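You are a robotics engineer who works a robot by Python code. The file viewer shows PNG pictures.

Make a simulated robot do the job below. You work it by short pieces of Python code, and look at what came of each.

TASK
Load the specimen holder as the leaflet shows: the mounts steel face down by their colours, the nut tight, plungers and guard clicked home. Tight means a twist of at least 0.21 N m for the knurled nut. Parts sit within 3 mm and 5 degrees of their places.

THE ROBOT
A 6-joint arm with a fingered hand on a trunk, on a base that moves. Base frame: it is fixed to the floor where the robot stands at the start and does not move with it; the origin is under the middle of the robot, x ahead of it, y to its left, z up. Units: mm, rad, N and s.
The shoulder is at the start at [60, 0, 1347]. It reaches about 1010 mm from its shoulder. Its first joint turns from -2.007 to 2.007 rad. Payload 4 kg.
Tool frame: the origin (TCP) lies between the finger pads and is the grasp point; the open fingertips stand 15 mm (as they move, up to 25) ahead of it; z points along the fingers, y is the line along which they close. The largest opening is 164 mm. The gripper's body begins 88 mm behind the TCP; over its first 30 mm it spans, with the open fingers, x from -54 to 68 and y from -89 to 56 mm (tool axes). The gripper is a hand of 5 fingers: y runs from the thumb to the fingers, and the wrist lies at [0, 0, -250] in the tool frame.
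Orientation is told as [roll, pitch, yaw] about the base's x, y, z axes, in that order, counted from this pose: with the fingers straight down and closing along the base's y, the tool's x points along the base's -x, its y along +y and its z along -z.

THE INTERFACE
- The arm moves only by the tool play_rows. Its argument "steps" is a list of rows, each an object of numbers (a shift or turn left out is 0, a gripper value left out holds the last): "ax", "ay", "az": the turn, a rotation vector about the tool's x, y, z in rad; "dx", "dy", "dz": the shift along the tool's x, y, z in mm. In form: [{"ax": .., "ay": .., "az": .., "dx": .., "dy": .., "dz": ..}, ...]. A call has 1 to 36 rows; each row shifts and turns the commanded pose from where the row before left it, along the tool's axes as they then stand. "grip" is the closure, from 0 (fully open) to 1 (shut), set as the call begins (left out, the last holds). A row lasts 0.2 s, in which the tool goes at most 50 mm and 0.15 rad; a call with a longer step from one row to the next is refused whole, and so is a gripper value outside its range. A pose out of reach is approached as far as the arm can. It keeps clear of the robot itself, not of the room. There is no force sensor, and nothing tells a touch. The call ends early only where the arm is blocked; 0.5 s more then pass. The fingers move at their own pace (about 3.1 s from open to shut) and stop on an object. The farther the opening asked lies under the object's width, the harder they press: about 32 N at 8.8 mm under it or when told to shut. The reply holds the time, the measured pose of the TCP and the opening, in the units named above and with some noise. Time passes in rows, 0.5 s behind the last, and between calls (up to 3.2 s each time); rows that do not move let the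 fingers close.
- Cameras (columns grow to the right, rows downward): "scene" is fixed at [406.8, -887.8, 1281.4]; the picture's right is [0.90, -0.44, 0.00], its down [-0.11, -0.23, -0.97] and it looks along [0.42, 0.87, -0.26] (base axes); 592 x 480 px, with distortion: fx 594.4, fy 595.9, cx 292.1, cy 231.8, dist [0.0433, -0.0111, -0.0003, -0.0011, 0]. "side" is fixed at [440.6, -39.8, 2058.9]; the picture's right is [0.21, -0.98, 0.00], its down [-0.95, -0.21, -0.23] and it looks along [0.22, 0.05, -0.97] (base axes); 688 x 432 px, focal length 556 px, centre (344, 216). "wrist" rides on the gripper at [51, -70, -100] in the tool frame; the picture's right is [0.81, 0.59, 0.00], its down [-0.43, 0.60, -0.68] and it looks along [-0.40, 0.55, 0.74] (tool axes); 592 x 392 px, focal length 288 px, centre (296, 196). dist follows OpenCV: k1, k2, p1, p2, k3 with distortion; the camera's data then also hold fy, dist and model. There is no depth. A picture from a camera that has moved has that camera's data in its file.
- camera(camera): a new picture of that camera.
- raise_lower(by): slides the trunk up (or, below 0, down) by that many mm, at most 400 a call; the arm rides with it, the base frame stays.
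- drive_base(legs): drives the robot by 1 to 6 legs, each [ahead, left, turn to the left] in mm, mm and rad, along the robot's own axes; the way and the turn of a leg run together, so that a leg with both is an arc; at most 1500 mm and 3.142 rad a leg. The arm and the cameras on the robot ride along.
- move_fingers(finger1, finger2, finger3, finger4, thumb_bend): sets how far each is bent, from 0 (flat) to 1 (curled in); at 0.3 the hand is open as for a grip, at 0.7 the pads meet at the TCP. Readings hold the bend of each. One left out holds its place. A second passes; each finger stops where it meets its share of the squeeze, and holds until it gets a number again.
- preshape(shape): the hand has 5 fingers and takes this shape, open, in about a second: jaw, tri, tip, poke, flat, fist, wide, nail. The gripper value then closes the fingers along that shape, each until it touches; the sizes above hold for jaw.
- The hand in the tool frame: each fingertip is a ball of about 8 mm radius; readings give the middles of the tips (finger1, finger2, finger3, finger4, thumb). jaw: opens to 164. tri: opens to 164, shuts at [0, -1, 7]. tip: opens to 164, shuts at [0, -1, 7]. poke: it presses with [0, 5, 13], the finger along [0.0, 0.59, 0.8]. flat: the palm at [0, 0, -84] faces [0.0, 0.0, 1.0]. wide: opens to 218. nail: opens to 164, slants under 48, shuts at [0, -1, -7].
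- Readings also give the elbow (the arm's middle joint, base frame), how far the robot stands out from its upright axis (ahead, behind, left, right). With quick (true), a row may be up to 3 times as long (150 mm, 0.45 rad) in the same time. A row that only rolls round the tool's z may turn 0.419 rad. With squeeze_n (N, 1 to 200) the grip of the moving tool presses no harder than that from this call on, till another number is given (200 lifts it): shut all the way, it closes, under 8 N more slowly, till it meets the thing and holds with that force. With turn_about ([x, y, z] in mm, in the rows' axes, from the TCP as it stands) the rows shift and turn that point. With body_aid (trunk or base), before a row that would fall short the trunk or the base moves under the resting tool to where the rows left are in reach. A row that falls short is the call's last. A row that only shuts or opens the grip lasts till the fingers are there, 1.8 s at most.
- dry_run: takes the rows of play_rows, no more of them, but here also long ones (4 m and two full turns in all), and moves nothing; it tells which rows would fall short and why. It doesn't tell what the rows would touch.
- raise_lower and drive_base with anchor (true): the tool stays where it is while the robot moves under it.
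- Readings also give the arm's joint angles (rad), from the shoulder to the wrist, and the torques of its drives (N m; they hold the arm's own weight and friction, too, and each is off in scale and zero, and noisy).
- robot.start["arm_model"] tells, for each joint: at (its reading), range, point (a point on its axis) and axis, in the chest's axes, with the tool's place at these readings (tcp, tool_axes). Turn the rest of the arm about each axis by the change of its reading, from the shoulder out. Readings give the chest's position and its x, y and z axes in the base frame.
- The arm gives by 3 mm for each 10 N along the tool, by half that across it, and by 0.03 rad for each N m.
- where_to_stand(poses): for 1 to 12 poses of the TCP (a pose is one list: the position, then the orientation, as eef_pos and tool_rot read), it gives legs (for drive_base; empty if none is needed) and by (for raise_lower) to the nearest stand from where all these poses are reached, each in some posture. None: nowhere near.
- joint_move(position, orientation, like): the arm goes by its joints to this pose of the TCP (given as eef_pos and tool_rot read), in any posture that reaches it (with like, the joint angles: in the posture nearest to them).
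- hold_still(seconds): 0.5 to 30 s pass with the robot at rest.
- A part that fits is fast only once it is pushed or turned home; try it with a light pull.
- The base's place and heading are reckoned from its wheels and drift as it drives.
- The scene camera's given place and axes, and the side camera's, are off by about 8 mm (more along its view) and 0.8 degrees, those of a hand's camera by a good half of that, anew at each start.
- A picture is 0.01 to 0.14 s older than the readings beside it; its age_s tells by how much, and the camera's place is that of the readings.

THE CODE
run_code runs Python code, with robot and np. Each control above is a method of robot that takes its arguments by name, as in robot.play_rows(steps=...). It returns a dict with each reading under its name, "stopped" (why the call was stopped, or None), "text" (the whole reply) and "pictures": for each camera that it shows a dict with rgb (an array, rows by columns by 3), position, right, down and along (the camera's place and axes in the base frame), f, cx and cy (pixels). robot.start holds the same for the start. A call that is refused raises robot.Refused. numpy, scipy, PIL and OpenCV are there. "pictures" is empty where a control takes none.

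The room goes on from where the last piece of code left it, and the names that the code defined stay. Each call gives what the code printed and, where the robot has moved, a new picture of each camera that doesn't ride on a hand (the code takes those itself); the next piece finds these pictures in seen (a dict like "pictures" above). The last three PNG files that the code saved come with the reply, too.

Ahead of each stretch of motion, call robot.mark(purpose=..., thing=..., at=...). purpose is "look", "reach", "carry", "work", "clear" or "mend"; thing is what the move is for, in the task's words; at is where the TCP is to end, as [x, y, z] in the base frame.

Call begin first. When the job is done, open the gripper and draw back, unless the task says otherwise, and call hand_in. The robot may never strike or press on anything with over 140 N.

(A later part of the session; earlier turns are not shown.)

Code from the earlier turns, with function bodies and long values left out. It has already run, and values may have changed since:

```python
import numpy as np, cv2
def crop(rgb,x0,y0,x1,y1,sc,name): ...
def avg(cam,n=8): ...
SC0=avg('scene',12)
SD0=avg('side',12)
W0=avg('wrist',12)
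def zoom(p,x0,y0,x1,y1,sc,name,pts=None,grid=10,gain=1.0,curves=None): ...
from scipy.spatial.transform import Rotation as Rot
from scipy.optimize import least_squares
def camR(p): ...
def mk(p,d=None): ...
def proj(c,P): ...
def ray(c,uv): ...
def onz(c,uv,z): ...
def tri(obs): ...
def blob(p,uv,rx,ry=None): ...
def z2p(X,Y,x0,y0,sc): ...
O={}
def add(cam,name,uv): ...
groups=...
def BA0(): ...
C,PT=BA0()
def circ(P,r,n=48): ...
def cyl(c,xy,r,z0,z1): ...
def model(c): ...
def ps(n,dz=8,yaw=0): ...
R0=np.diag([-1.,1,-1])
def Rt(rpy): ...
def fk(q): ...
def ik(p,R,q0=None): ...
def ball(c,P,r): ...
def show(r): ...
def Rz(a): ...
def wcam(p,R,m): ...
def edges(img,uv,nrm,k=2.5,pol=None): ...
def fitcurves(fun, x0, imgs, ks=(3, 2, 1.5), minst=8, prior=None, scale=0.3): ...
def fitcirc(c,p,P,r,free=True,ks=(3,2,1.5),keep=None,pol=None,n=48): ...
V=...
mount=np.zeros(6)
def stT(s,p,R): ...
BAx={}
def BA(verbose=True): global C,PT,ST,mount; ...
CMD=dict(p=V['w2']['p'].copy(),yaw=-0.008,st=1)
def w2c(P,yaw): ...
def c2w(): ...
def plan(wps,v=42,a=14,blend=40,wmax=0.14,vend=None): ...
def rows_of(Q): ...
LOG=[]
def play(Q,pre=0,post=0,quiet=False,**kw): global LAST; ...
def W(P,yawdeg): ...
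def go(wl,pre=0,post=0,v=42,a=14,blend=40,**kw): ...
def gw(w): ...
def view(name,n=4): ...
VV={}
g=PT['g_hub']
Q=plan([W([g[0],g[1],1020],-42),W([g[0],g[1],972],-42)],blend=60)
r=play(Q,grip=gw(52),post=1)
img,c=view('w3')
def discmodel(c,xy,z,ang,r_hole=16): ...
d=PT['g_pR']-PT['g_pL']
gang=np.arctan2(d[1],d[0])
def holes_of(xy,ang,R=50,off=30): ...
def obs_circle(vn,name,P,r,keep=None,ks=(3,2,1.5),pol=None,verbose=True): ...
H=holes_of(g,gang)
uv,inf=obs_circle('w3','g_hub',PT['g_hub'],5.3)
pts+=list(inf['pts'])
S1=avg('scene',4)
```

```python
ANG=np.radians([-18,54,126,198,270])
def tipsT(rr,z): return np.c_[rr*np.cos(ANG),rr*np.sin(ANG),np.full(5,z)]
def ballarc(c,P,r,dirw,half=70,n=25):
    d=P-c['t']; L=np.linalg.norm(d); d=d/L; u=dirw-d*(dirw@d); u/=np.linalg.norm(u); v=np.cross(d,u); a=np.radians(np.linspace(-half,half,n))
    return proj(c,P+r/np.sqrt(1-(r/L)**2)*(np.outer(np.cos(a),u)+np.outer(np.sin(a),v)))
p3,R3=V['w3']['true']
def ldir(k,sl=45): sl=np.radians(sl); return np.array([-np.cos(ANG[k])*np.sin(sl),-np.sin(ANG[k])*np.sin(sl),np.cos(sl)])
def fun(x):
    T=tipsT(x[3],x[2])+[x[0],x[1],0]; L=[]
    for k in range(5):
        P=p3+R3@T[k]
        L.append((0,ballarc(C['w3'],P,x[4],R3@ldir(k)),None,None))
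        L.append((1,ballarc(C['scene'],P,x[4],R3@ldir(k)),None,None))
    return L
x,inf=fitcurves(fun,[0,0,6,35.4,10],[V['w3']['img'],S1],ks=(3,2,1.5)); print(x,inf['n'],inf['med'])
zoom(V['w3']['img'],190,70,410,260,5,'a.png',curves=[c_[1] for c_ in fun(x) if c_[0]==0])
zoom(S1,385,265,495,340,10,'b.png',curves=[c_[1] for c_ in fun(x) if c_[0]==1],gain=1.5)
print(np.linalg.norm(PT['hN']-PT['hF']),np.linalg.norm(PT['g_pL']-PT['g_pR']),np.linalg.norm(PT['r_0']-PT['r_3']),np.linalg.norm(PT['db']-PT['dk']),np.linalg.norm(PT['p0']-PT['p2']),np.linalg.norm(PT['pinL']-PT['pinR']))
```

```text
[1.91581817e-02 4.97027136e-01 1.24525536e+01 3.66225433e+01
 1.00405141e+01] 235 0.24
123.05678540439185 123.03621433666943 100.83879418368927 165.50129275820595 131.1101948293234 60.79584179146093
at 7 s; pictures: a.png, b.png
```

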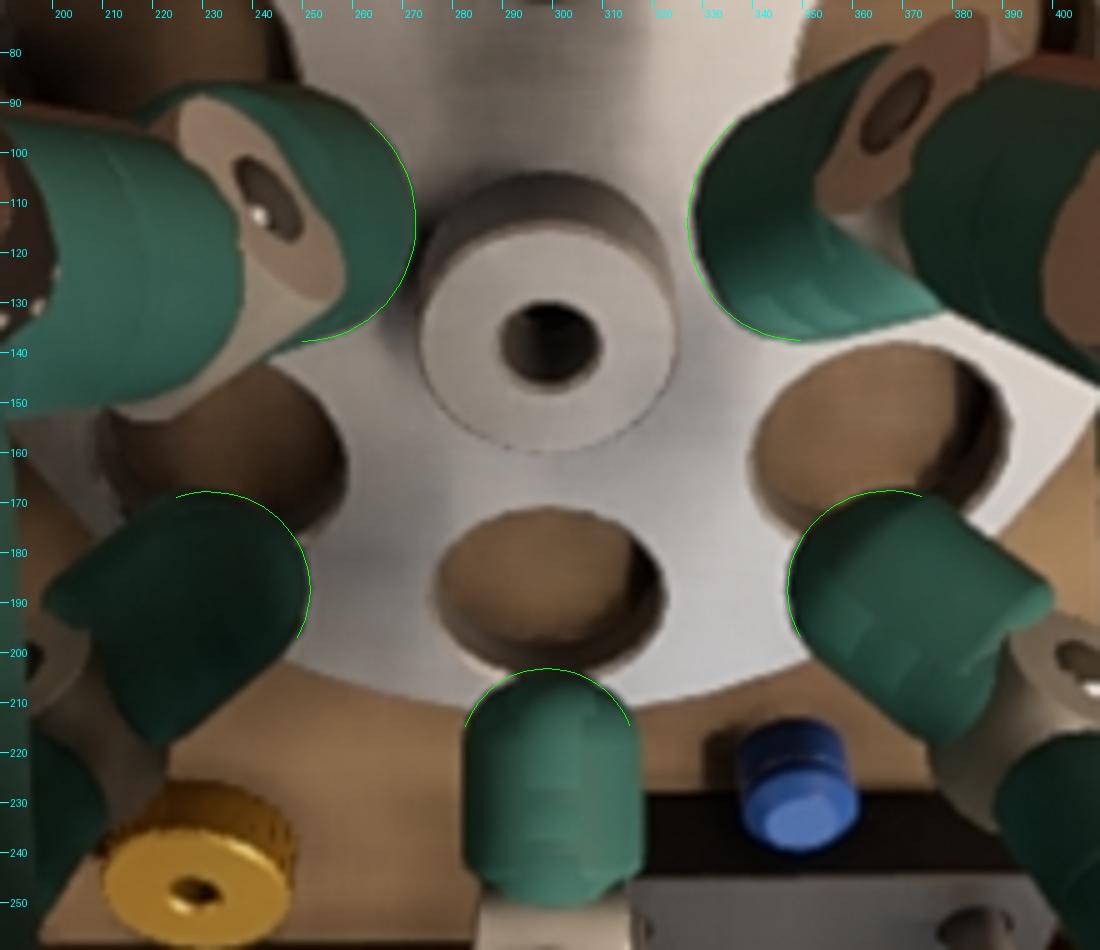

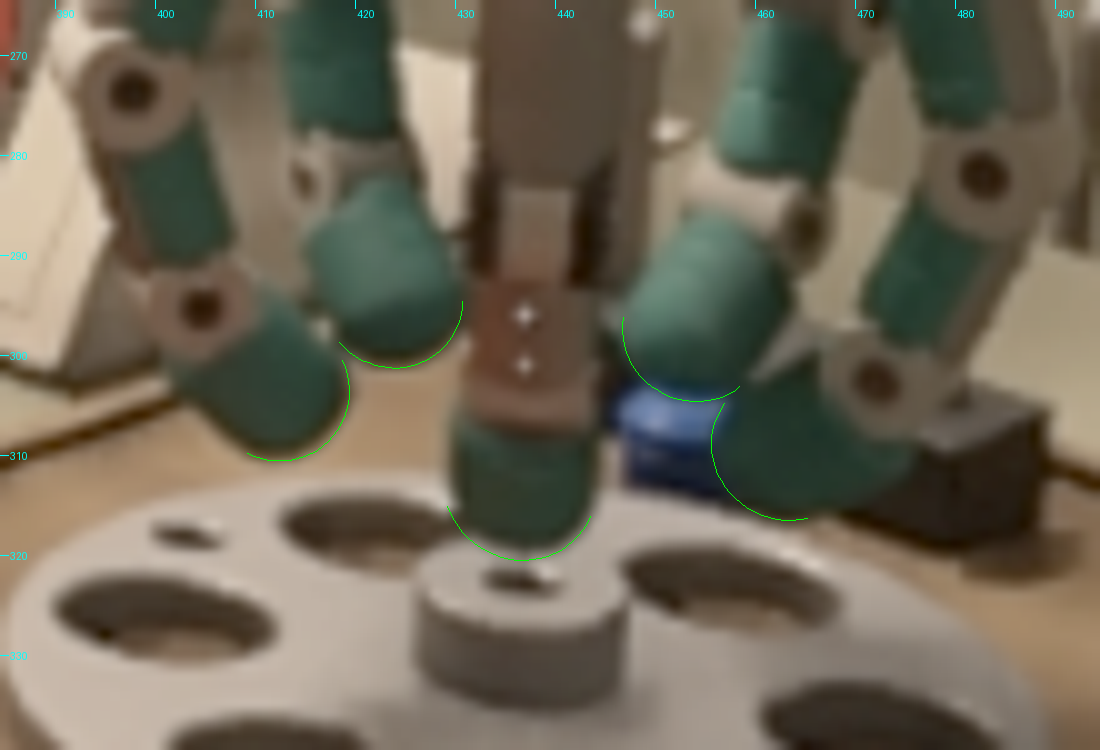

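```python
import inspect
DIST=[('hN','hF',122),('g_pL','g_pR',122),('r_pL','r_pR',122),('r_0','r_3',100),('r_1','r_4',100),('r_2','r_5',100),('p0','p2',130),('p3','p5',130),('gh1','gh4',100)]
def BA(verbose=True):
    global C,PT,mount,ST
    names=[n for n in O if n in PT]; vs=list(V); sts=sorted({V[v]['st'] for v in vs})
    keys=['side','scene','mount']+[('st',s) for s in sts]+vs
    x0=np.r_[np.concatenate([BAx.get(k,np.zeros(6)) for k in keys]),np.concatenate([PT[n] for n in names])]; nk=6*len(keys)
    byc={}
    for i,n in enumerate(names):
        for c,uv in O[n].items(): byc.setdefault(c,[]).append((i,uv))
    byc={c:(np.array([a for a,b in L]),np.array([b for a,b in L])) for c,L in byc.items()}
    gi=[[names.index(n) for n in g] for g in groups.values()]
    di=np.array([[names.index(a),names.index(b)] for a,b,_ in DIST]); dl=np.array([d[2] for d in DIST])
    def un(x):
        D=dict(zip(keys,x[:nk].reshape(-1,6))); Cc={'side':mk(SD0,D['side']),'scene':mk(SC0,D['scene'])}; TP={}
        for v in vs:
            p,R=stT(D[('st',V[v]['st'])],V[v]['p'],V[v]['R']); p=p+D[v][:3]; R=Rot.from_rotvec(D[v][3:]).as_matrix()@R
            Cc[v]=wcam(p,R,D['mount']); TP[v]=(p,R)
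        return D,Cc,x[nk:].reshape(-1,3),TP
    def res(x):
        D,Cc,P,TP=un(x); r=[]
        for c,(ii,uv) in byc.items(): r.append(((proj(Cc[c],P[ii])-uv)/(V[c].get('sig',0.25) if c in V else 0.15)).ravel())
        for g in gi: z=P[g,2]; r.append((z-z.mean())/0.1)
        r.append((np.linalg.norm(P[di[:,0]]-P[di[:,1]],axis=1)-dl)/0.1)
        r+=[D['side']/[5,5,8,.008,.008,.008],D['scene']/[5,5,8,.008,.008,.008],D['mount']/[3,3,3,.005,.005,.005]]
        for s in sts: r.append(D[('st',s)]/([.7,.7,.7,.001,.001,.001] if s==0 else [10,10,.7,.02,.001,.001]))
        for v in vs: r.append(D[v]/[.5,.5,.5,.002,.002,.002])
        r.append((x[nk:]-x0[nk:])/50)
        return np.concatenate(r)
    s=least_squares(res,x0,x_scale='jac',loss='soft_l1',max_nfev=25); D,Cc,P,TP=un(s.x); BAx.update(D)
    C=Cc; PT.update(dict(zip(names,P))); mount=D['mount']; ST.update({s_:D[('st',s_)] for s_ in sts})
    for v in vs: V[v]['true']=TP[v]
    if verbose:
        print('cost',round(s.cost,1))
        for k in keys: print(k,D[k][:3].round(2),D[k][3:].round(4))
        for c,(ii,uv) in byc.items():
            e=np.linalg.norm(proj(Cc[c],P[ii])-uv,axis=1); print(c,len(e),'med %.2f'%np.median(e),[(names[i],round(float(x),1)) for i,x in zip(ii,e) if x>0.6],end='; ')
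        print()
BA()
print({n:PT[n].round(1).tolist() for n in PT})
p3,R3=V['w3']['true']
x,inf=fitcurves(fun,[0,0,11,36,10],[V['w3']['img'],S1],ks=(3,2,1.5)); print(x.round(2),inf['n'],inf['med'],p3)
p0_,R0_=V['w0']['true']
def fun0(x):
    T=tipsT(x[3],x[2])+[x[0],x[1],0]; L=[(0,ballarc(C['w0'],p0_+R0_@T[2],x[4],R0_@ldir(2,0)),None,None)]
    for k in range(5): L.append((1,ballarc(C['scene'],p0_+R0_@T[k],x[4],R0_@ldir(k,0),90),None,None))
    return L
x,inf=fitcurves(fun0,[0,0,7,91,10],[W0,SC0],ks=(3,2,1.5)); print(x.round(2),inf['n'],inf['med'])
zoom(SC0,0,120,200,185,7,'a.png',curves=[c_[1] for c_ in fun0(x) if c_[0]==1],gain=1.5)
```

```text
cost 52.2
side [-4.57  2.09 -3.37] [-0.0057  0.0018 -0.008 ]
scene [ 1.43  2.56 -2.55] [-0.0033  0.0018 -0.0079]
mount [-3.65 -0.53 -0.17] [ 0.0045 -0.0021  0.0017]
('st', 0) [ 0.06 -0.01 -0.23] [-0.0001  0.0001  0.    ]
('st', 1) [-2.    2.46  0.24] [ 0.0017 -0.0002 -0.0003]
w0 [ 0.03 -0.01 -0.11] [ 0.0005  0.0004 -0.0004]
w1 [ 0.09  0.26 -1.19] [-0.0004  0.0001 -0.0005]
w2 [-0.05 -0.2   0.17] [-0.0005 -0.0011 -0.0007]
w3 [-0.04 -0.04  0.76] [0.0007 0.0007 0.0015]
side 44 med 0.06 []; scene 44 med 0.08 [('dk', 0.9)]; w0 19 med 0.12 []; w1 25 med 0.09 []; w2 24 med 0.10 []; w3 6 med 0.30 []; 
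{'dg': [774.6, -17.3, 915.2], 'dr': [785.4, -98.6, 915.2], 'db': [698.8, 14.3, 915.2], 'dk': [720.2, -148.9, 915.2], 'dy': [633.5, -35.7, 915.2], 'dw': [644.2, -117.1, 915.2], 'hF': [769.8, -59.3, 915.2], 'hN': [648.8, -75.0, 915.2], 'post': [709.8, -66.8, 1006.1], 'r_hub': [773.0, -294.9, 927.3], 'r_pL': [759.4, -235.6, 915.3], 'r_pR': [786.5, -354.6, 915.3], 'r_0': [821.7, -284.0, 915.3], 'r_1': [787.7, -247.3, 915.3], 'r_2': [739.0, -258.4, 915.3], 'r_3': [724.2, -306.1, 915.3], 'r_4': [758.3, -342.8, 915.3], 'r_5': [807.1, -331.7, 915.3], 'g_hub': [938.9, -274.0, 931.3], 'g_pL': [925.8, -214.3, 917.0], 'g_pR': [952.8, -333.3, 917.0], 'nut': [1063.4, -308.3, 920.3], 'spacer': [840.0, -380.7, 919.2], 'washer': [756.8, -401.2, 915.6], 'pinL': [1035.6, -179.3, 972.8], 'pinR': [1049.2, -237.8, 972.8], 'my': [721.6, 401.3, 926.1], 'mw': [674.6, 475.3, 926.1], 'mr': [641.6, 377.6, 926.1], 'mb': [583.6, 449.0, 926.1], 'mg': [562.7, 389.6, 926.1], 'mk': [584.4, 292.0, 926.1], 'p0': [850.4, 508.9, 944.7], 'p1': [867.3, 446.5, 944.7], 'p2': [884.2, 383.4, 944.7], 'p3': [773.1, 487.7, 944.7], 'p4': [790.1, 425.1, 944.7], 'p5': [807.6, 362.4, 944.7], 'gh0': [973.2, -310.7, 916.9], 'gh1': [988.1, -263.0, 916.9], 'gh2': [954.2, -226.1, 916.9], 'gh3': [905.3, -237.1, 916.9], 'gh4': [890.5, -284.7, 916.9], 'gh5': [924.4, -321.6, 916.9]}
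[-1.18 -0.95 11.77 36.33  9.98] 235 0.25 [ 938.01908515 -272.96446174  972.92956669]
[-1.44 -0.45  9.75 91.99 10.26] 145 0.16
at 7 s; pictures: a.png
```

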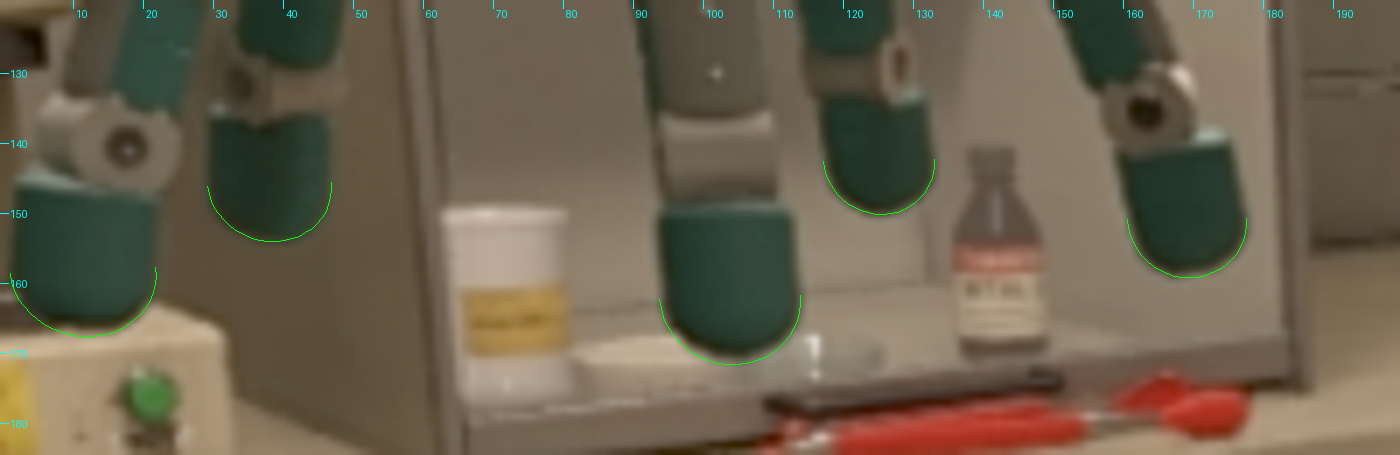

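```python
def fit_tips(img,w,ks=(3,2,1.5),which=range(5),z0=11.5,name=None):
    c0=wcam(np.zeros(3),np.eye(3),mount)
    def f(x):
        T=tipsT(x[3],x[2])+[x[0],x[1],0]
        return [(0,ballarc(c0,T[k],x[4],ldir(k)),None,None) for k in which]
    x,inf=fitcurves(f,[0,0,z0,w/2+10,10],[img],ks=ks,prior=lambda y:np.array([(y[3]-y[4]-w/2)*1.0,(y[4]-10)*1.0]))
    return x,inf,[c_[1] for c_ in f(x)]
MP=dict(m=np.zeros(6),s=np.array([3,3,3,.005,.005,.005]))
src=inspect.getsource(BA) if False else None
def BA(verbose=True):
    global C,PT,mount,ST
    names=[n for n in O if n in PT]; vs=list(V); sts=sorted({V[v]['st'] for v in vs})
    keys=['side','scene','mount']+[('st',s) for s in sts]+vs
    x0=np.r_[np.concatenate([BAx.get(k,np.zeros(6)) for k in keys]),np.concatenate([PT[n] for n in names])]; nk=6*len(keys)
    byc={}
    for i,n in enumerate(names):
        for c,uv in O[n].items(): byc.setdefault(c,[]).append((i,uv))
    byc={c:(np.array([a for a,b in L]),np.array([b for a,b in L])) for c,L in byc.items()}
    gi=[[names.index(n) for n in g] for g in groups.values()]
    di=np.array([[names.index(a),names.index(b)] for a,b,_ in DIST]); dl=np.array([d[2] for d in DIST])
    def un(x):
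        D=dict(zip(keys,x[:nk].reshape(-1,6))); Cc={'side':mk(SD0,D['side']),'scene':mk(SC0,D['scene'])}; TP={}
        for v in vs:
            p,R=stT(D[('st',V[v]['st'])],V[v]['p'],V[v]['R']); p=p+D[v][:3]; R=Rot.from_rotvec(D[v][3:]).as_matrix()@R
            Cc[v]=wcam(p,R,D['mount']); TP[v]=(p,R)
        return D,Cc,x[nk:].reshape(-1,3),TP
    def res(x):
        D,Cc,P,TP=un(x); r=[]
        for c,(ii,uv) in byc.items(): r.append(((proj(Cc[c],P[ii])-uv)/(V[c].get('sig',0.25) if c in V else 0.15)).ravel())
        for g in gi: z=P[g,2]; r.append((z-z.mean())/0.1)
        r.append((np.linalg.norm(P[di[:,0]]-P[di[:,1]],axis=1)-dl)/0.1)
        r+=[D['side']/[5,5,8,.008,.008,.008],D['scene']/[5,5,8,.008,.008,.008],(D['mount']-MP['m'])/MP['s']]
        for s in sts: r.append(D[('st',s)]/([.7,.7,.7,.001,.001,.001] if s==0 else [10,10,.7,.02,.001,.001]))
        for v in vs: r.append(D[v]/[.5,.5,.5,.002,.002,.002])
        r.append((x[nk:]-x0[nk:])/50)
        return np.concatenate(r)
    s=least_squares(res,x0,x_scale='jac',loss='soft_l1',max_nfev=25); D,Cc,P,TP=un(s.x); BAx.update(D)
    C=Cc; PT.update(dict(zip(names,P))); mount=D['mount']; ST.update({s_:D[('st',s_)] for s_ in sts})
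    for v in vs: V[v]['true']=TP[v]
    if verbose:
        print('cost',round(s.cost,1))
        for k in keys: print(k,D[k][:3].round(2),D[k][3:].round(4))
        for c,(ii,uv) in byc.items():
            e=np.linalg.norm(proj(Cc[c],P[ii])-uv,axis=1); print(c,len(e),'med %.2f'%np.median(e),[(names[i],round(float(x),1)) for i,x in zip(ii,e) if x>0.6],end='; ')
        print()
x,inf,cv=fit_tips(V['w3']['img'],53); print(x.round(2),inf['med'])
MP['m'][:3]=[mount[0]-x[0],mount[1]-x[1],0]; MP['s'][:3]=[.3,.3,.1]
V['w3']['sig']=0.5
BA()
x,inf,cv=fit_tips(V['w3']['img'],53); print(x.round(2),inf['med'])
p3,R3=V['w3']['true']
x,inf=fitcurves(fun,[0,0,11,36,10],[V['w3']['img'],S1],ks=(3,2,1.5)); print(x.round(2),inf['n'],inf['med'],p3,c2w())
print({n:PT[n].round(1).tolist() for n in ['g_hub','g_pL','hN','hF','post']})
```

```text
[-1.36 -0.69 12.16 36.54 10.07] 0.26
cost 48.1
side [-5.08  2.53 -3.75] [-0.0059  0.0015 -0.0079]
scene [ 0.25  2.6  -2.36] [-0.0031  0.0018 -0.008 ]
mount [-2.37  0.1  -0.  ] [ 0.0034 -0.0027  0.0014]
('st', 0) [ 0.09 -0.05 -0.21] [-0.0001  0.0001  0.0001]
('st', 1) [-2.06  2.25  0.24] [ 0.0014 -0.0003 -0.0002]
w0 [ 0.05 -0.02 -0.1 ] [ 0.0002  0.0008 -0.0004]
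w1 [ 0.16  0.32 -1.17] [-0.0003  0.0003 -0.0002]
w2 [ 0.1  -0.09  0.2 ] [-0.0004 -0.0009 -0.0004]
w3 [-0.3  -0.19  0.6 ] [0.0004 0.0001 0.001 ]
side 44 med 0.06 []; scene 44 med 0.08 [('dk', 0.8)]; w0 19 med 0.13 []; w1 25 med 0.10 []; w2 24 med 0.10 []; w3 6 med 0.59 [('g_hub', 0.7), ('gh1', 0.6), ('gh4', 0.8)]; 
[-2.200e-01 -3.000e-02  1.219e+01  3.655e+01  1.008e+01] 0.28
[ 0.05 -0.44 11.51 36.3  10.  ] 235 0.24 [ 937.65098724 -273.37206626  972.76573987] (array([ 937.9472569 , -273.1778187 ,  972.16483965]), np.float64(-0.7324532960325879))
{'g_hub': [938.2, -273.2, 931.4], 'g_pL': [924.9, -213.6, 917.1], 'hN': [647.9, -74.3, 915.3], 'hF': [768.9, -58.7, 915.3], 'post': [708.8, -66.1, 1006.3]}
at 7 s; pictures: none, as the robot has not moved
```

```python
g=PT['g_hub']
go([[g[0]+0.2,g[1]+0.1,939.2,-42]],v=20,a=8,grip=gw(40))
r=robot.play_rows(steps=[{}],grip=1.0); LAST=r; show(r)
img,c=view('w4')
zoom(img,120,0,480,300,4,'a.png',grid=20,curves=discmodel(c,g,917.1,gang))
S2=avg('scene',4); zoom(S2,370,240,510,370,8,'b.png',gain=1.5)
```

```text
t 8.6 rows 4 cmd(w) [ 938.4 -273.1  939.2] -42.0 read-cmd [-2.6 -1.7 -0.2] [-0.006  0.   ] 0.007 w 39.1 tq [0.27, -24.76, 0.44, -6.76, -0.16, -0.18, 0.2]
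{'stopped': None, 'time_s': 10.8, 'eef_pos': [941.9, -277.0, 945.4], 'tool_rot': [0.0, -0.006, -0.73], 'grip_width': 25.2, 'fingertips': [[15.6, -5.1, 4.1], [13.1, 13.0, 5.2], [-10.9, 12.6, 5.5], [-12.8, -5.1, 3.0], [0.0, -10.8, 0.8]], 'joint angles': [0.131, 0.909, 0.0, 1.452, -0.005, 0.775, -0.976], 'joint torques': [-0.89, -10.51, 0.48, -0.74, 1.05, -1.82, 0.26], 'chest position': [271.2, -191.6, 1268.3], 'robot x, y, heading': [268.9, -189.9, -0.011]}
at 11 s; pictures: scene, side, a.png, b.png
```

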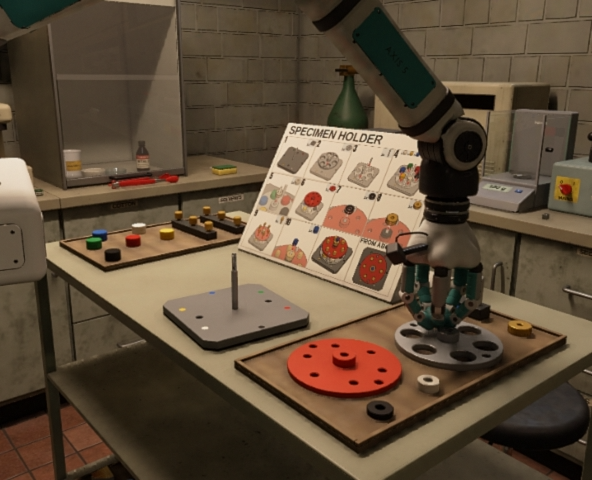

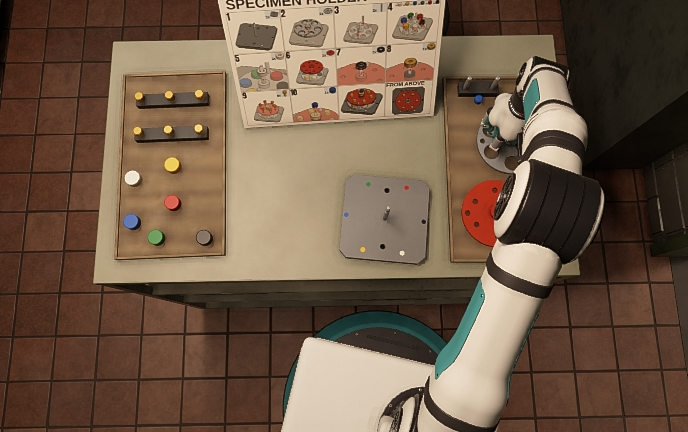

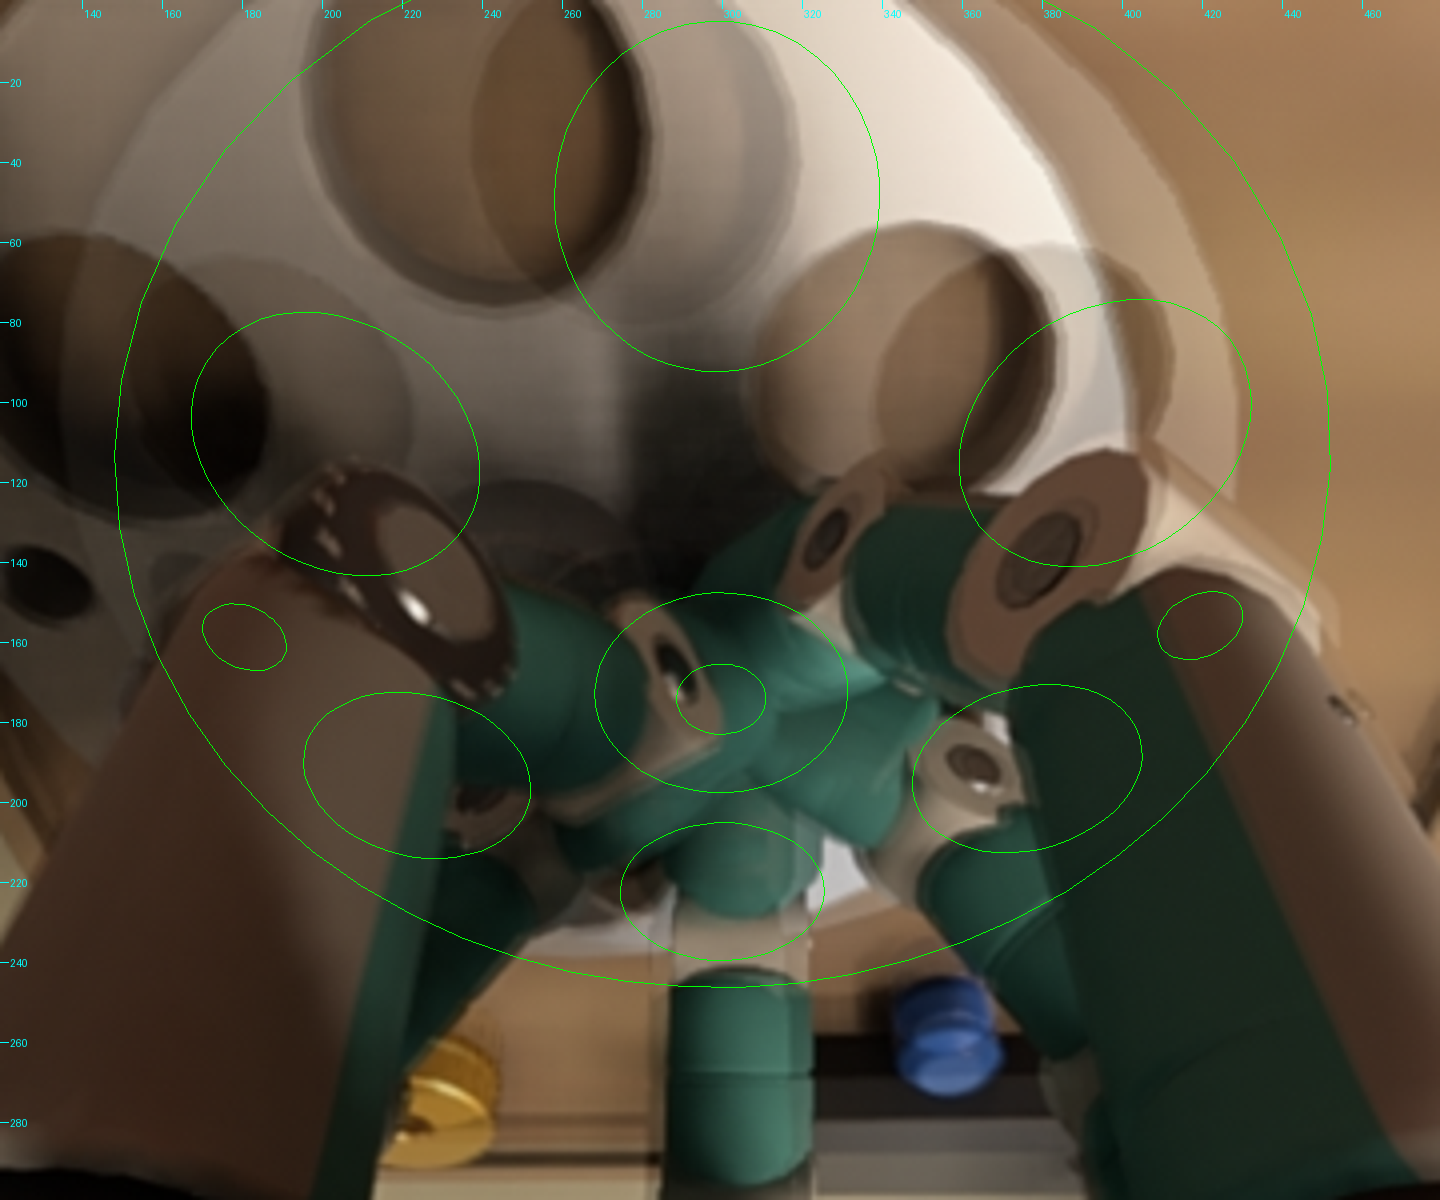

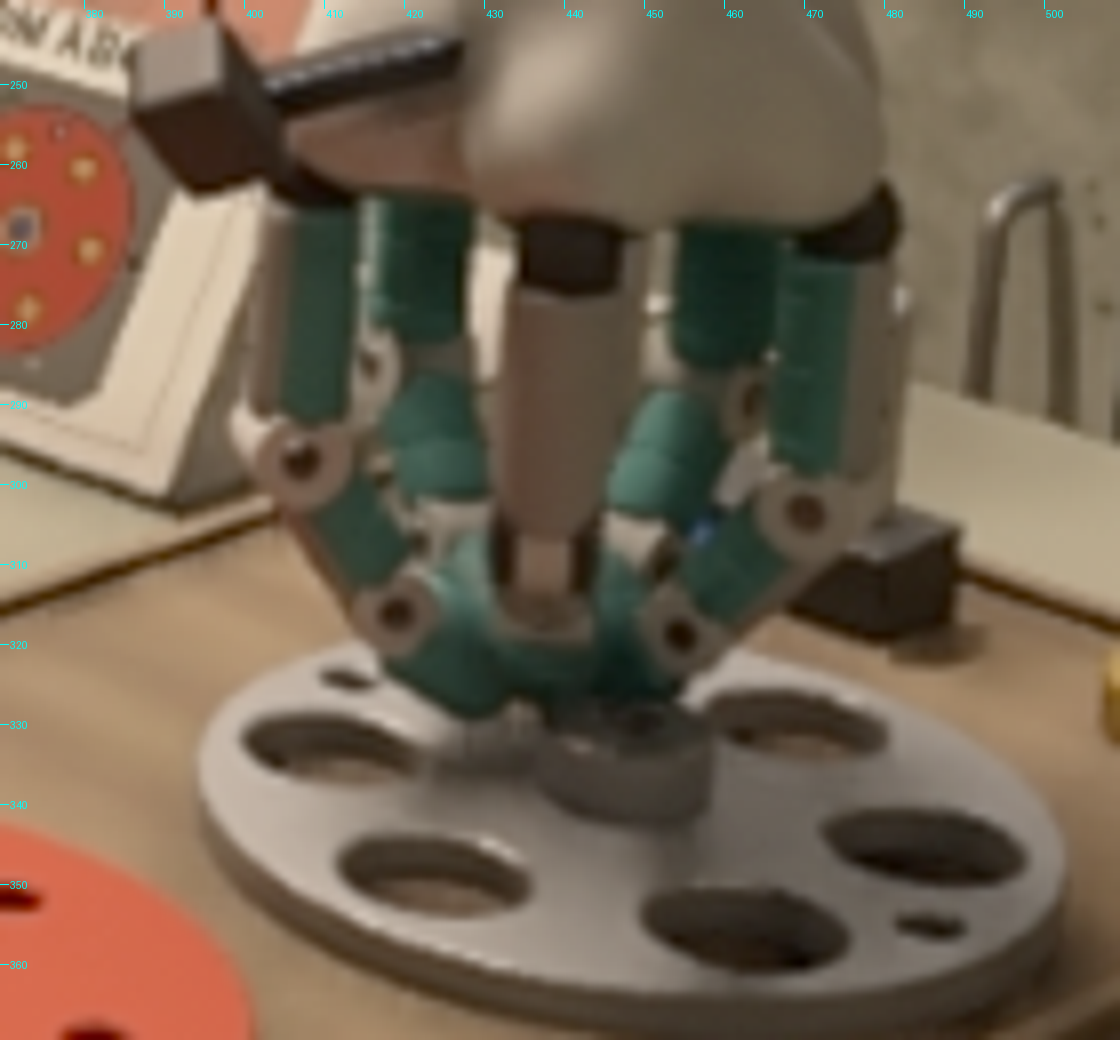

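```python
img=avg('wrist',4); S3=avg('scene',6); D3=avg('side',4); W5=img
print(img['position'],img['along'],img['age_s'])
def fit_disc(cams,imgs,x0,z=917.1,ks=(4,3,2,1.5),freez=False,hub=True):
    def f(x):
        L=[]
        for i,c in enumerate(cams):
            m=discmodel(c,x[:2],x[3] if freez else z,x[2],16.5)
            for j,u in enumerate(m):
                if hub or j not in(1,2): L.append((i,u,None,None))
        return L
    x,inf=fitcurves(f,list(x0)+([z] if freez else []),imgs,ks=ks); return x,inf,f(x)
c0=onz(C['scene'],z2p(900,926,370,240,8),917.1); c1=onz(C['scene'],z2p(347,678,370,240,8),917.1)
c0=onz(C['scene'],z2p(931,926,370,240,8),917.1); print(c0,c1,(c0+c1)/2)
xd,inf,L=fit_disc([C['scene'],C['side']],[S3,D3],[*((c0+c1)/2)[:2],np.arctan2(*(c0-c1)[1::-1])],hub=False); print(xd,np.degrees(xd[2]),inf['med'])
zoom(S3,385,280,510,370,11,'b.png',gain=1.7,curves=[l[1] for l in L if l[0]==0])
zoom(img,120,0,480,300,4,'a.png',grid=20,gain=1.5)
```

```text
[ 854.  -294.  1043.3] [ 0.6601  0.1418 -0.7377] 0.106
[ 951.84094119 -358.13696957  917.1       ] [ 924.69617278 -237.68816285  917.1       ] [ 938.26855699 -297.91256621  917.1       ]
[ 937.64801538 -298.55225591   -1.34909858] -77.29765463155967 0.28
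at 11 s; pictures: b.png, a.png
```

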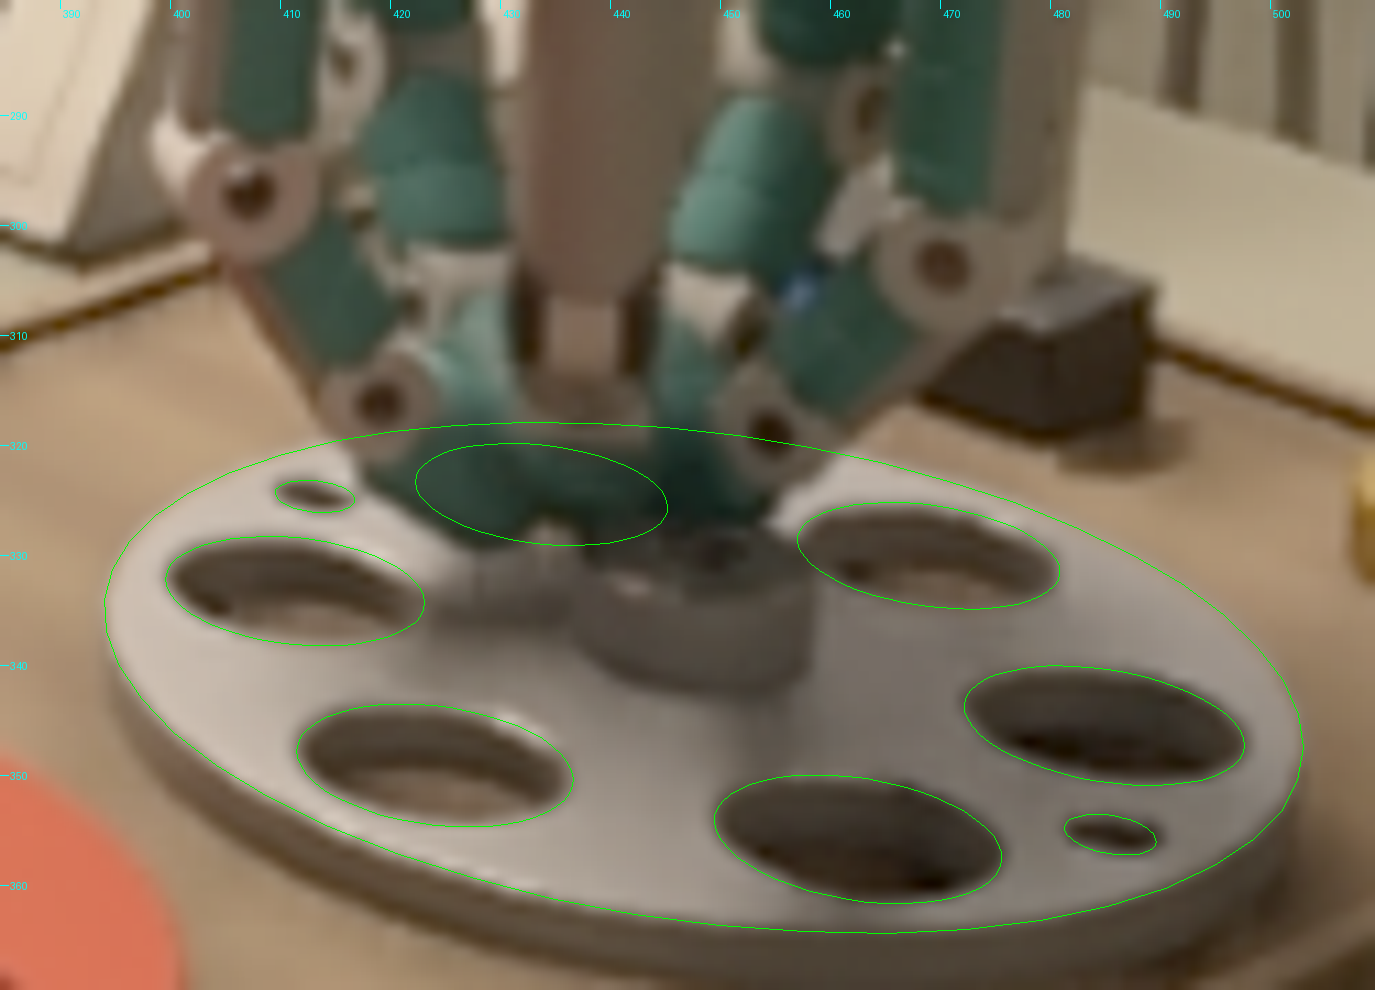

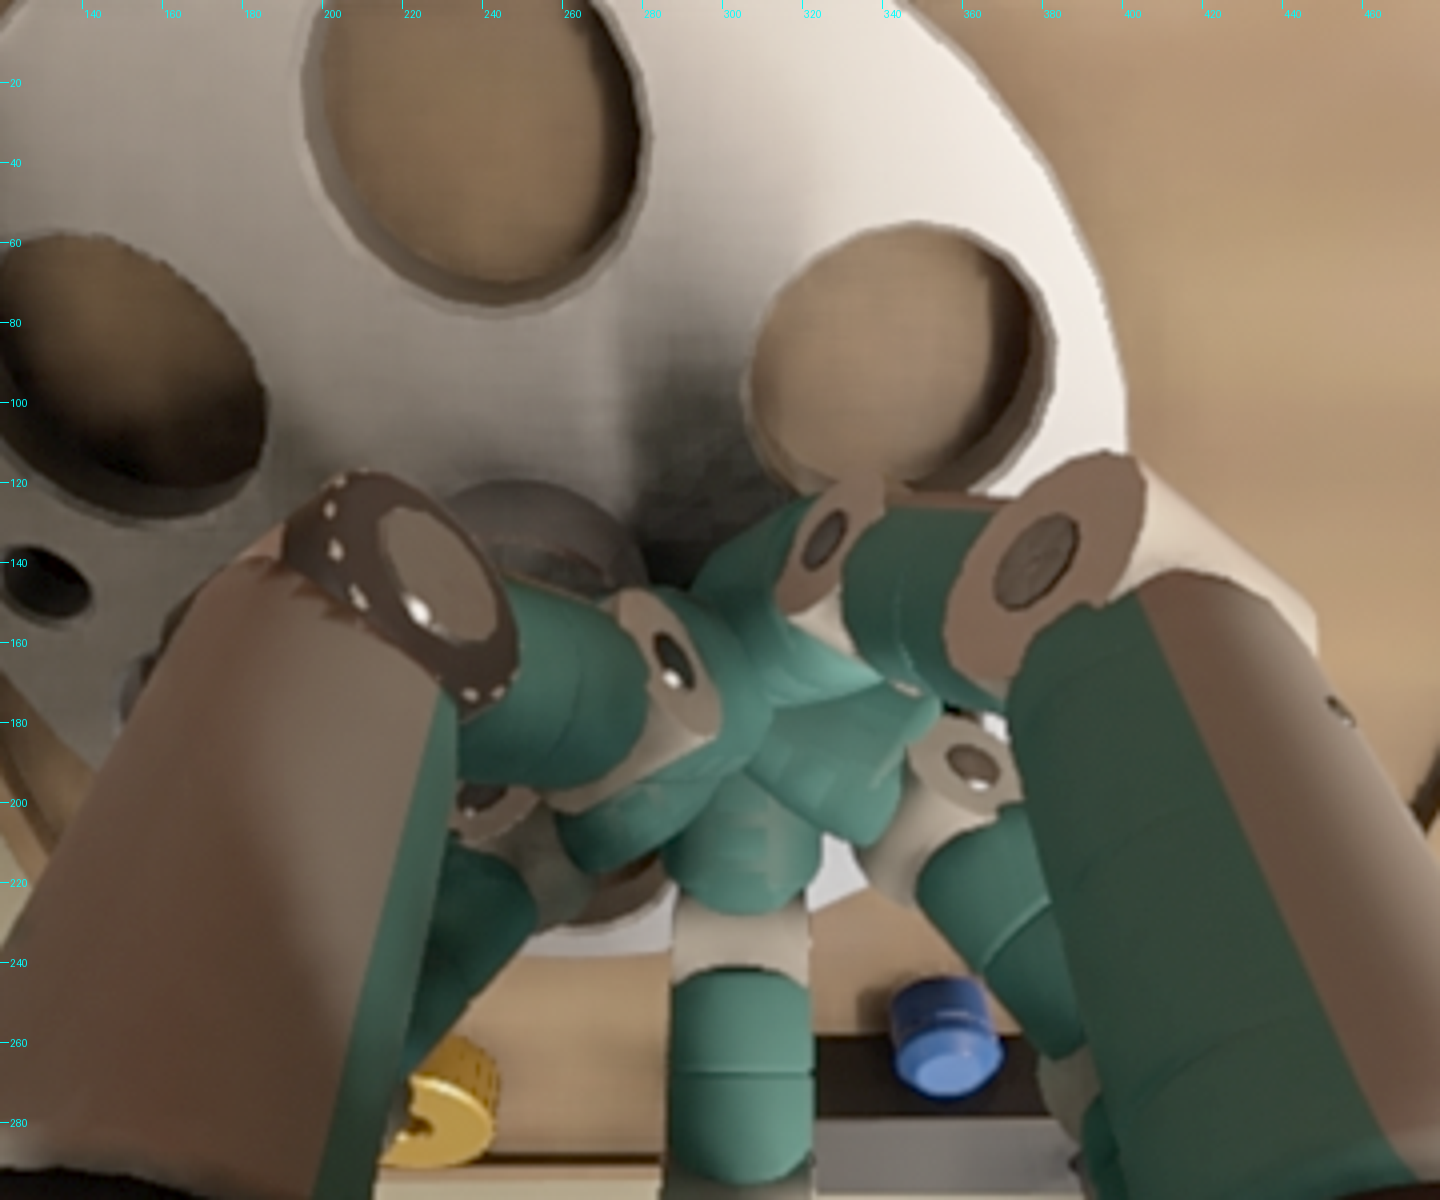

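```python
robot.mark(purpose='mend',thing='grey holder disc',at=[937.6,-298.5,935])
r=robot.hold_still(seconds=0.5); LAST=r; print(r['text'])
img=avg('wrist',3); W5=img
pc,yc=c2w()
def f(x):
    c=wcam(pc+x[:3],Rot.from_rotvec(x[3:6]).as_matrix()@Rz(yc)@R0,mount)
    m=discmodel(c,xd[:2],917.1,xd[2],16.7); return [(0,u,None,None) for j,u in enumerate(m) if j not in(1,2)]
x,inf=fitcurves(f,[1,0,4,0,0,0],[img],ks=(8,6,4,3,2),prior=lambda y:y[3:]/0.004); print(x.round(4),inf['med'],pc)
zoom(img,120,0,480,300,4,'a.png',grid=20,gain=1.5,curves=[l[1] for l in f(x)])
p5=pc+x[:3]; R5=Rot.from_rotvec(x[3:6]).as_matrix()@Rz(yc)@R0
zoom(S3,385,255,500,350,12,'b.png',gain=2.0,curves=[ball(C['scene'],p5+R5@np.array(t),8) for t in r['fingertips']]+cyl(C['scene'],xd[:2],15,917.1,931.4))
```

```text
time_s: 11.9
eef_pos: [940.0, -274.6, 942.9]
tool_rot: [-0.005, -0.002, -0.729]
grip_width: 2.3
shape: jaw
bend: [0.67, 0.68, 0.67, 0.7, 0.69]
fingertips: [[11.9, -4.2, 8.0], [7.0, 9.6, 7.7], [-5.8, 10.0, 7.4], [-9.2, 0.6, 5.9], [-0.2, -8.8, 5.9]]
joint angles: [0.129, 0.909, 0.0, 1.452, -0.005, 0.78, -0.972]
joint torques: [3.26, -21.1, 0.51, -6.22, -0.96, -0.41, 0.19]
elbow: [627.3, -231.2, 1454.2]
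trunk travel left (down, up): [-795.0, 195.0]
robot x, y, heading: [268.8, -189.8, -0.011]
stands out: [729.0, 347.0, 317.0, 318.0]
chest position: [271.5, -191.0, 1268.3]
chest axes: [[1.0, -0.0056, -0.0016], [0.0056, 1.0, -0.0011], [0.0016, 0.0011, 1.0]]
[-8.6310e-01  2.5308e+00  4.3970e+00  4.0000e-04  4.8000e-03  1.2200e-02] 0.6 [ 938.394923   -273.06548948  939.2       ]
at 12 s; pictures: scene, side, a.png, b.png
```

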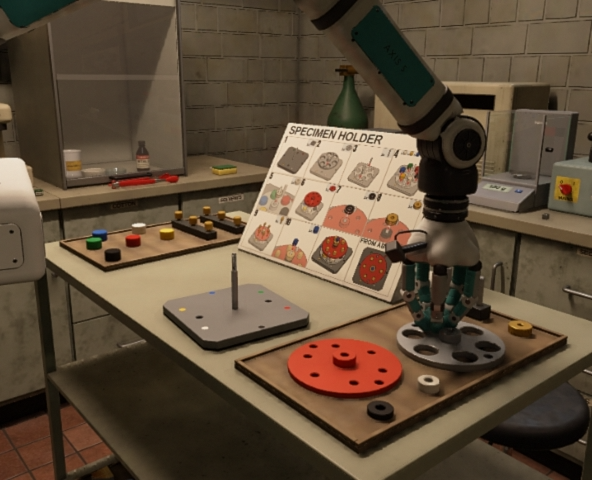

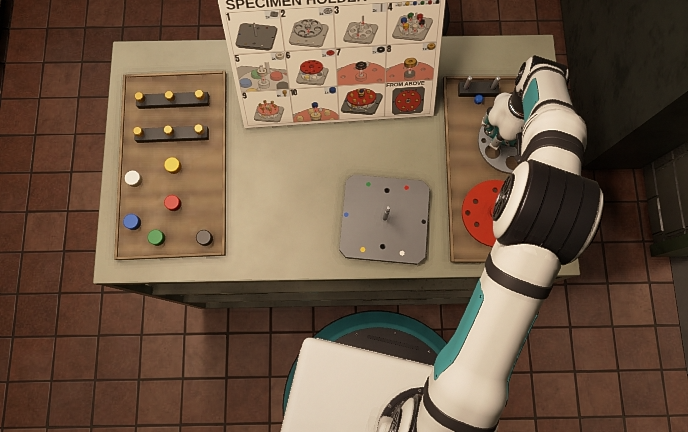

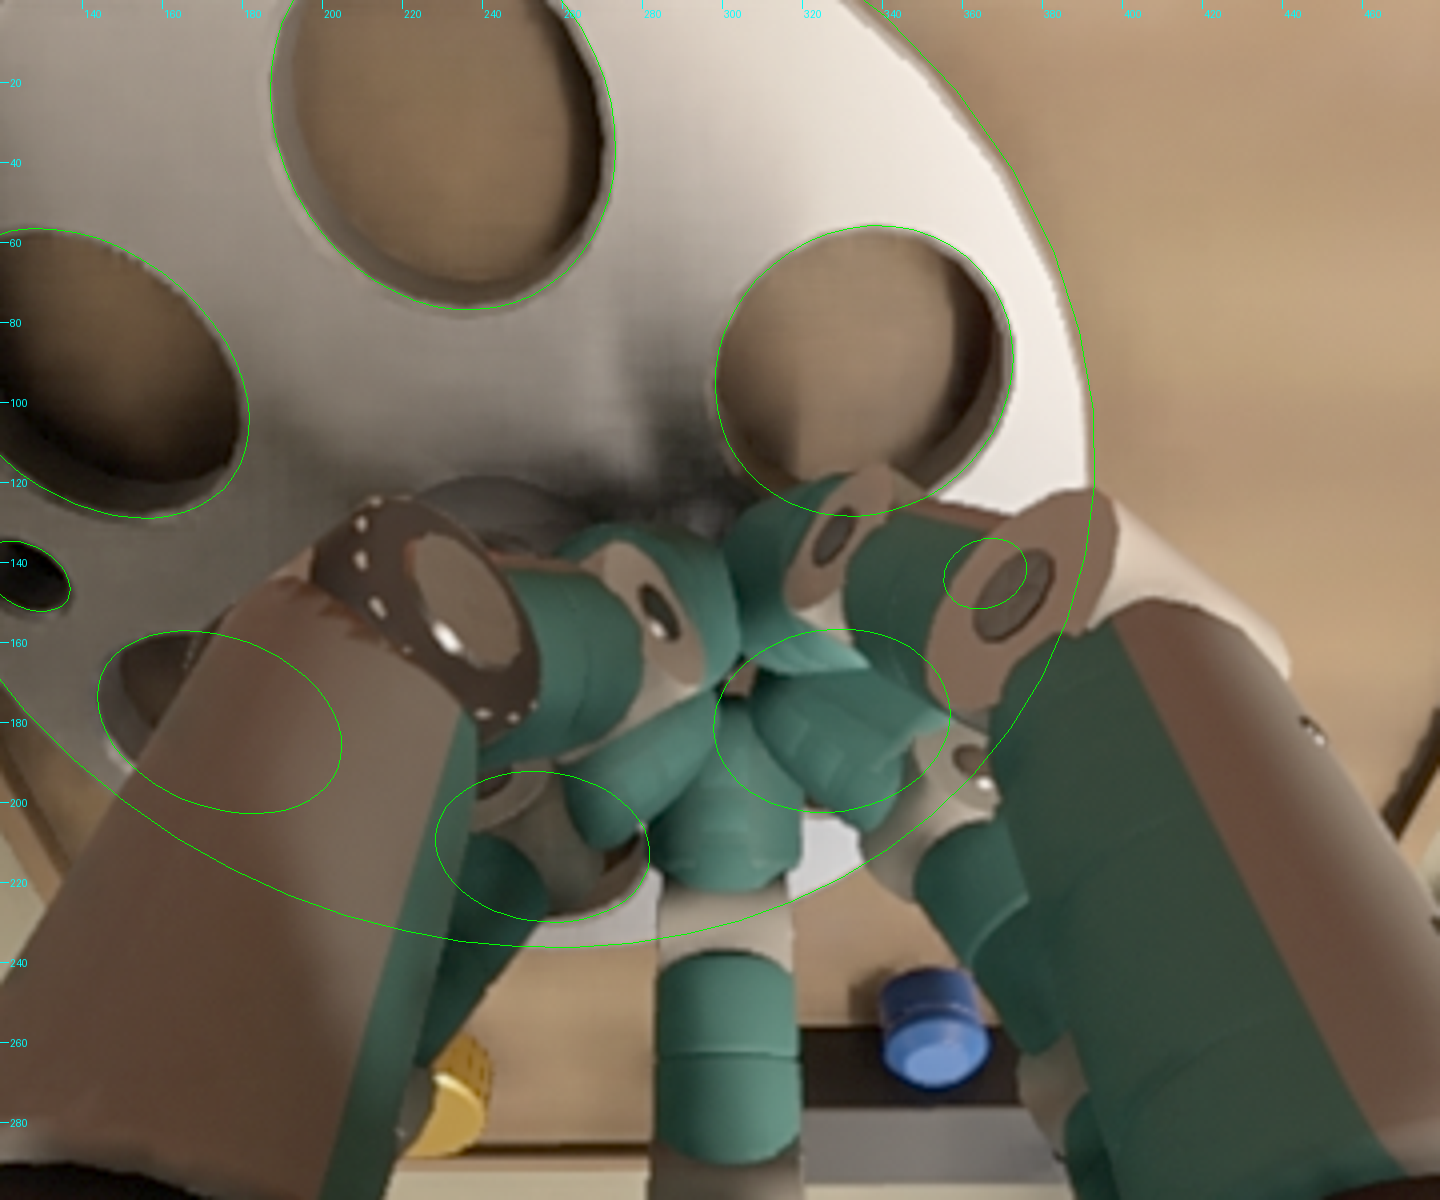

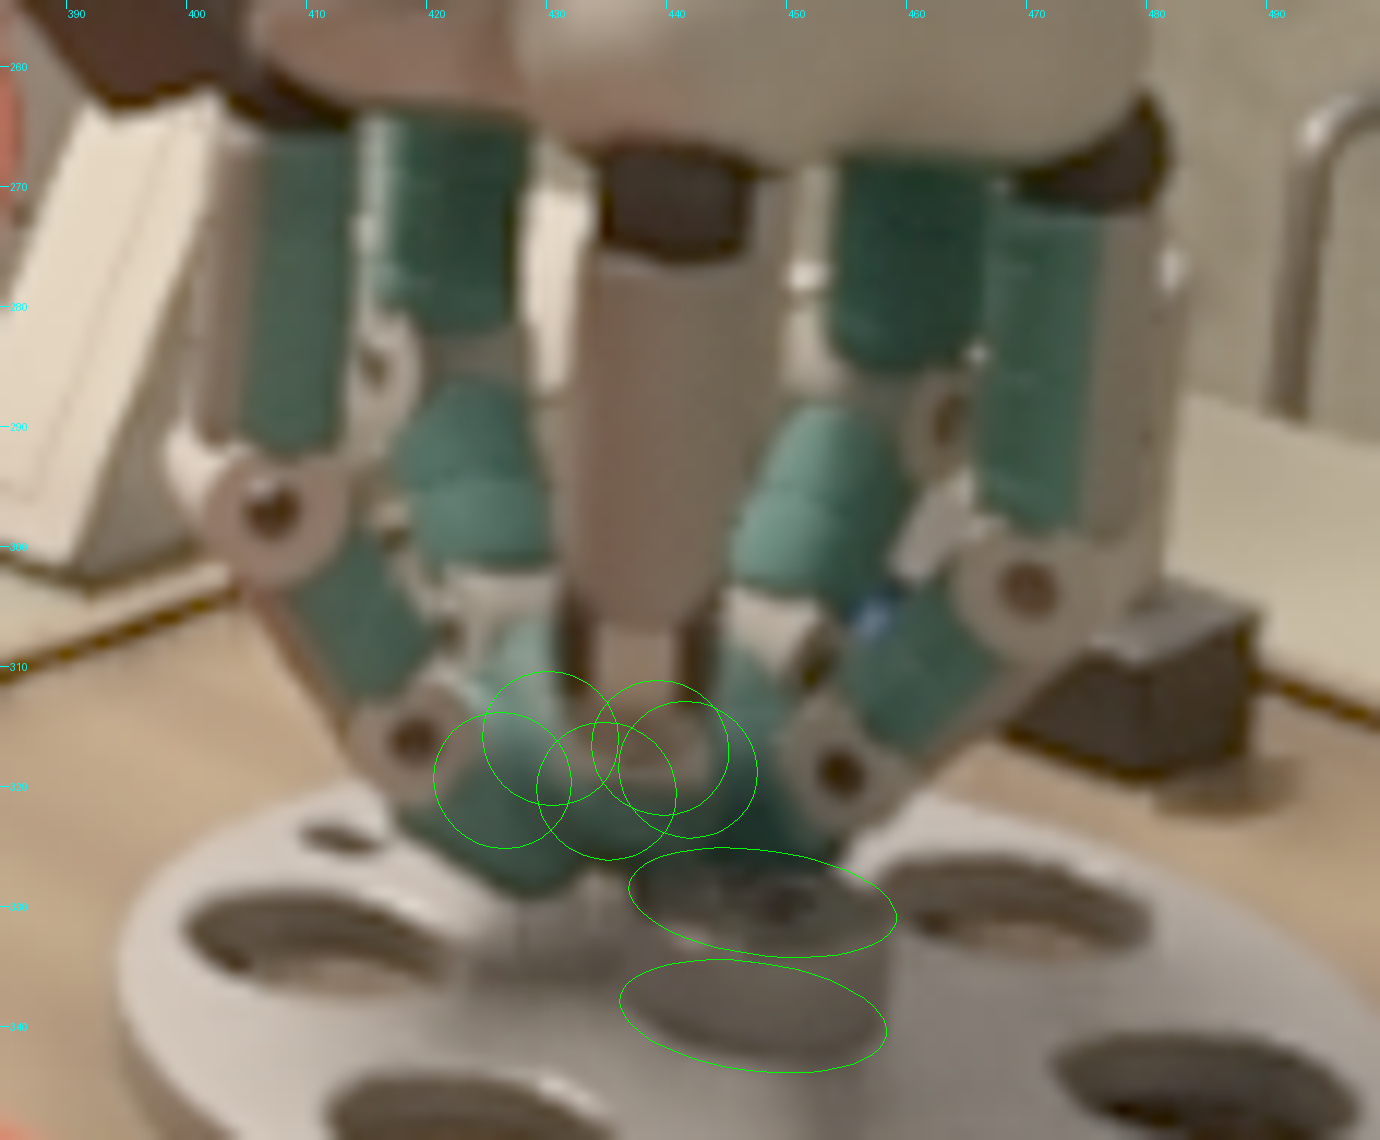

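```python
S4=avg('scene',6); D4=avg('side',3)
xd,inf,L=fit_disc([C['scene'],C['side']],[S4,D4],xd,hub=False); print(xd,np.degrees(xd[2]),inf['med'])
x,inf=fitcurves(f,[0,0,4,0,0,0],[W5],ks=(8,6,4,3,2),prior=lambda y:y[3:]/[0.003,.003,.006]); print(x.round(4),inf['med'],pc)
p5=pc+x[:3]; R5=Rot.from_rotvec(x[3:6]).as_matrix()@Rz(yc)@R0; c5=wcam(p5,R5,mount)
print('hub in tool',R5.T@(np.r_[xd[:2],931.4]-p5))
tp=np.array(r['fingertips']); sp=tp+np.c_[2.2*np.cos(ANG),2.2*np.sin(ANG),np.full(5,4.5)]
zoom(S4,400,290,475,345,18,'b.png',gain=2.0,curves=[ball(C['scene'],p5+R5@t,10) for t in sp[[0,3,4]]]+cyl(C['scene'],xd[:2],15,917.1,931.4))
zoom(W5,210,100,380,230,8,'a.png',gain=2.0,curves=[ball(c5,p5+R5@t,10) for t in sp]+cyl(c5,xd[:2],15,917.1,931.4))
```

```text
[ 938.84967828 -301.01401262   -1.35506668] -77.63960157386231 0.27
[4.1260e-01 1.5900e-02 4.2463e+00 1.0000e-04 2.0000e-04 6.4000e-03] 0.55 [ 938.394923   -273.06548948  939.2       ]
hub in tool [-18.61340387 -20.87099145  12.044368  ]
at 12 s; pictures: b.png, a.png
```

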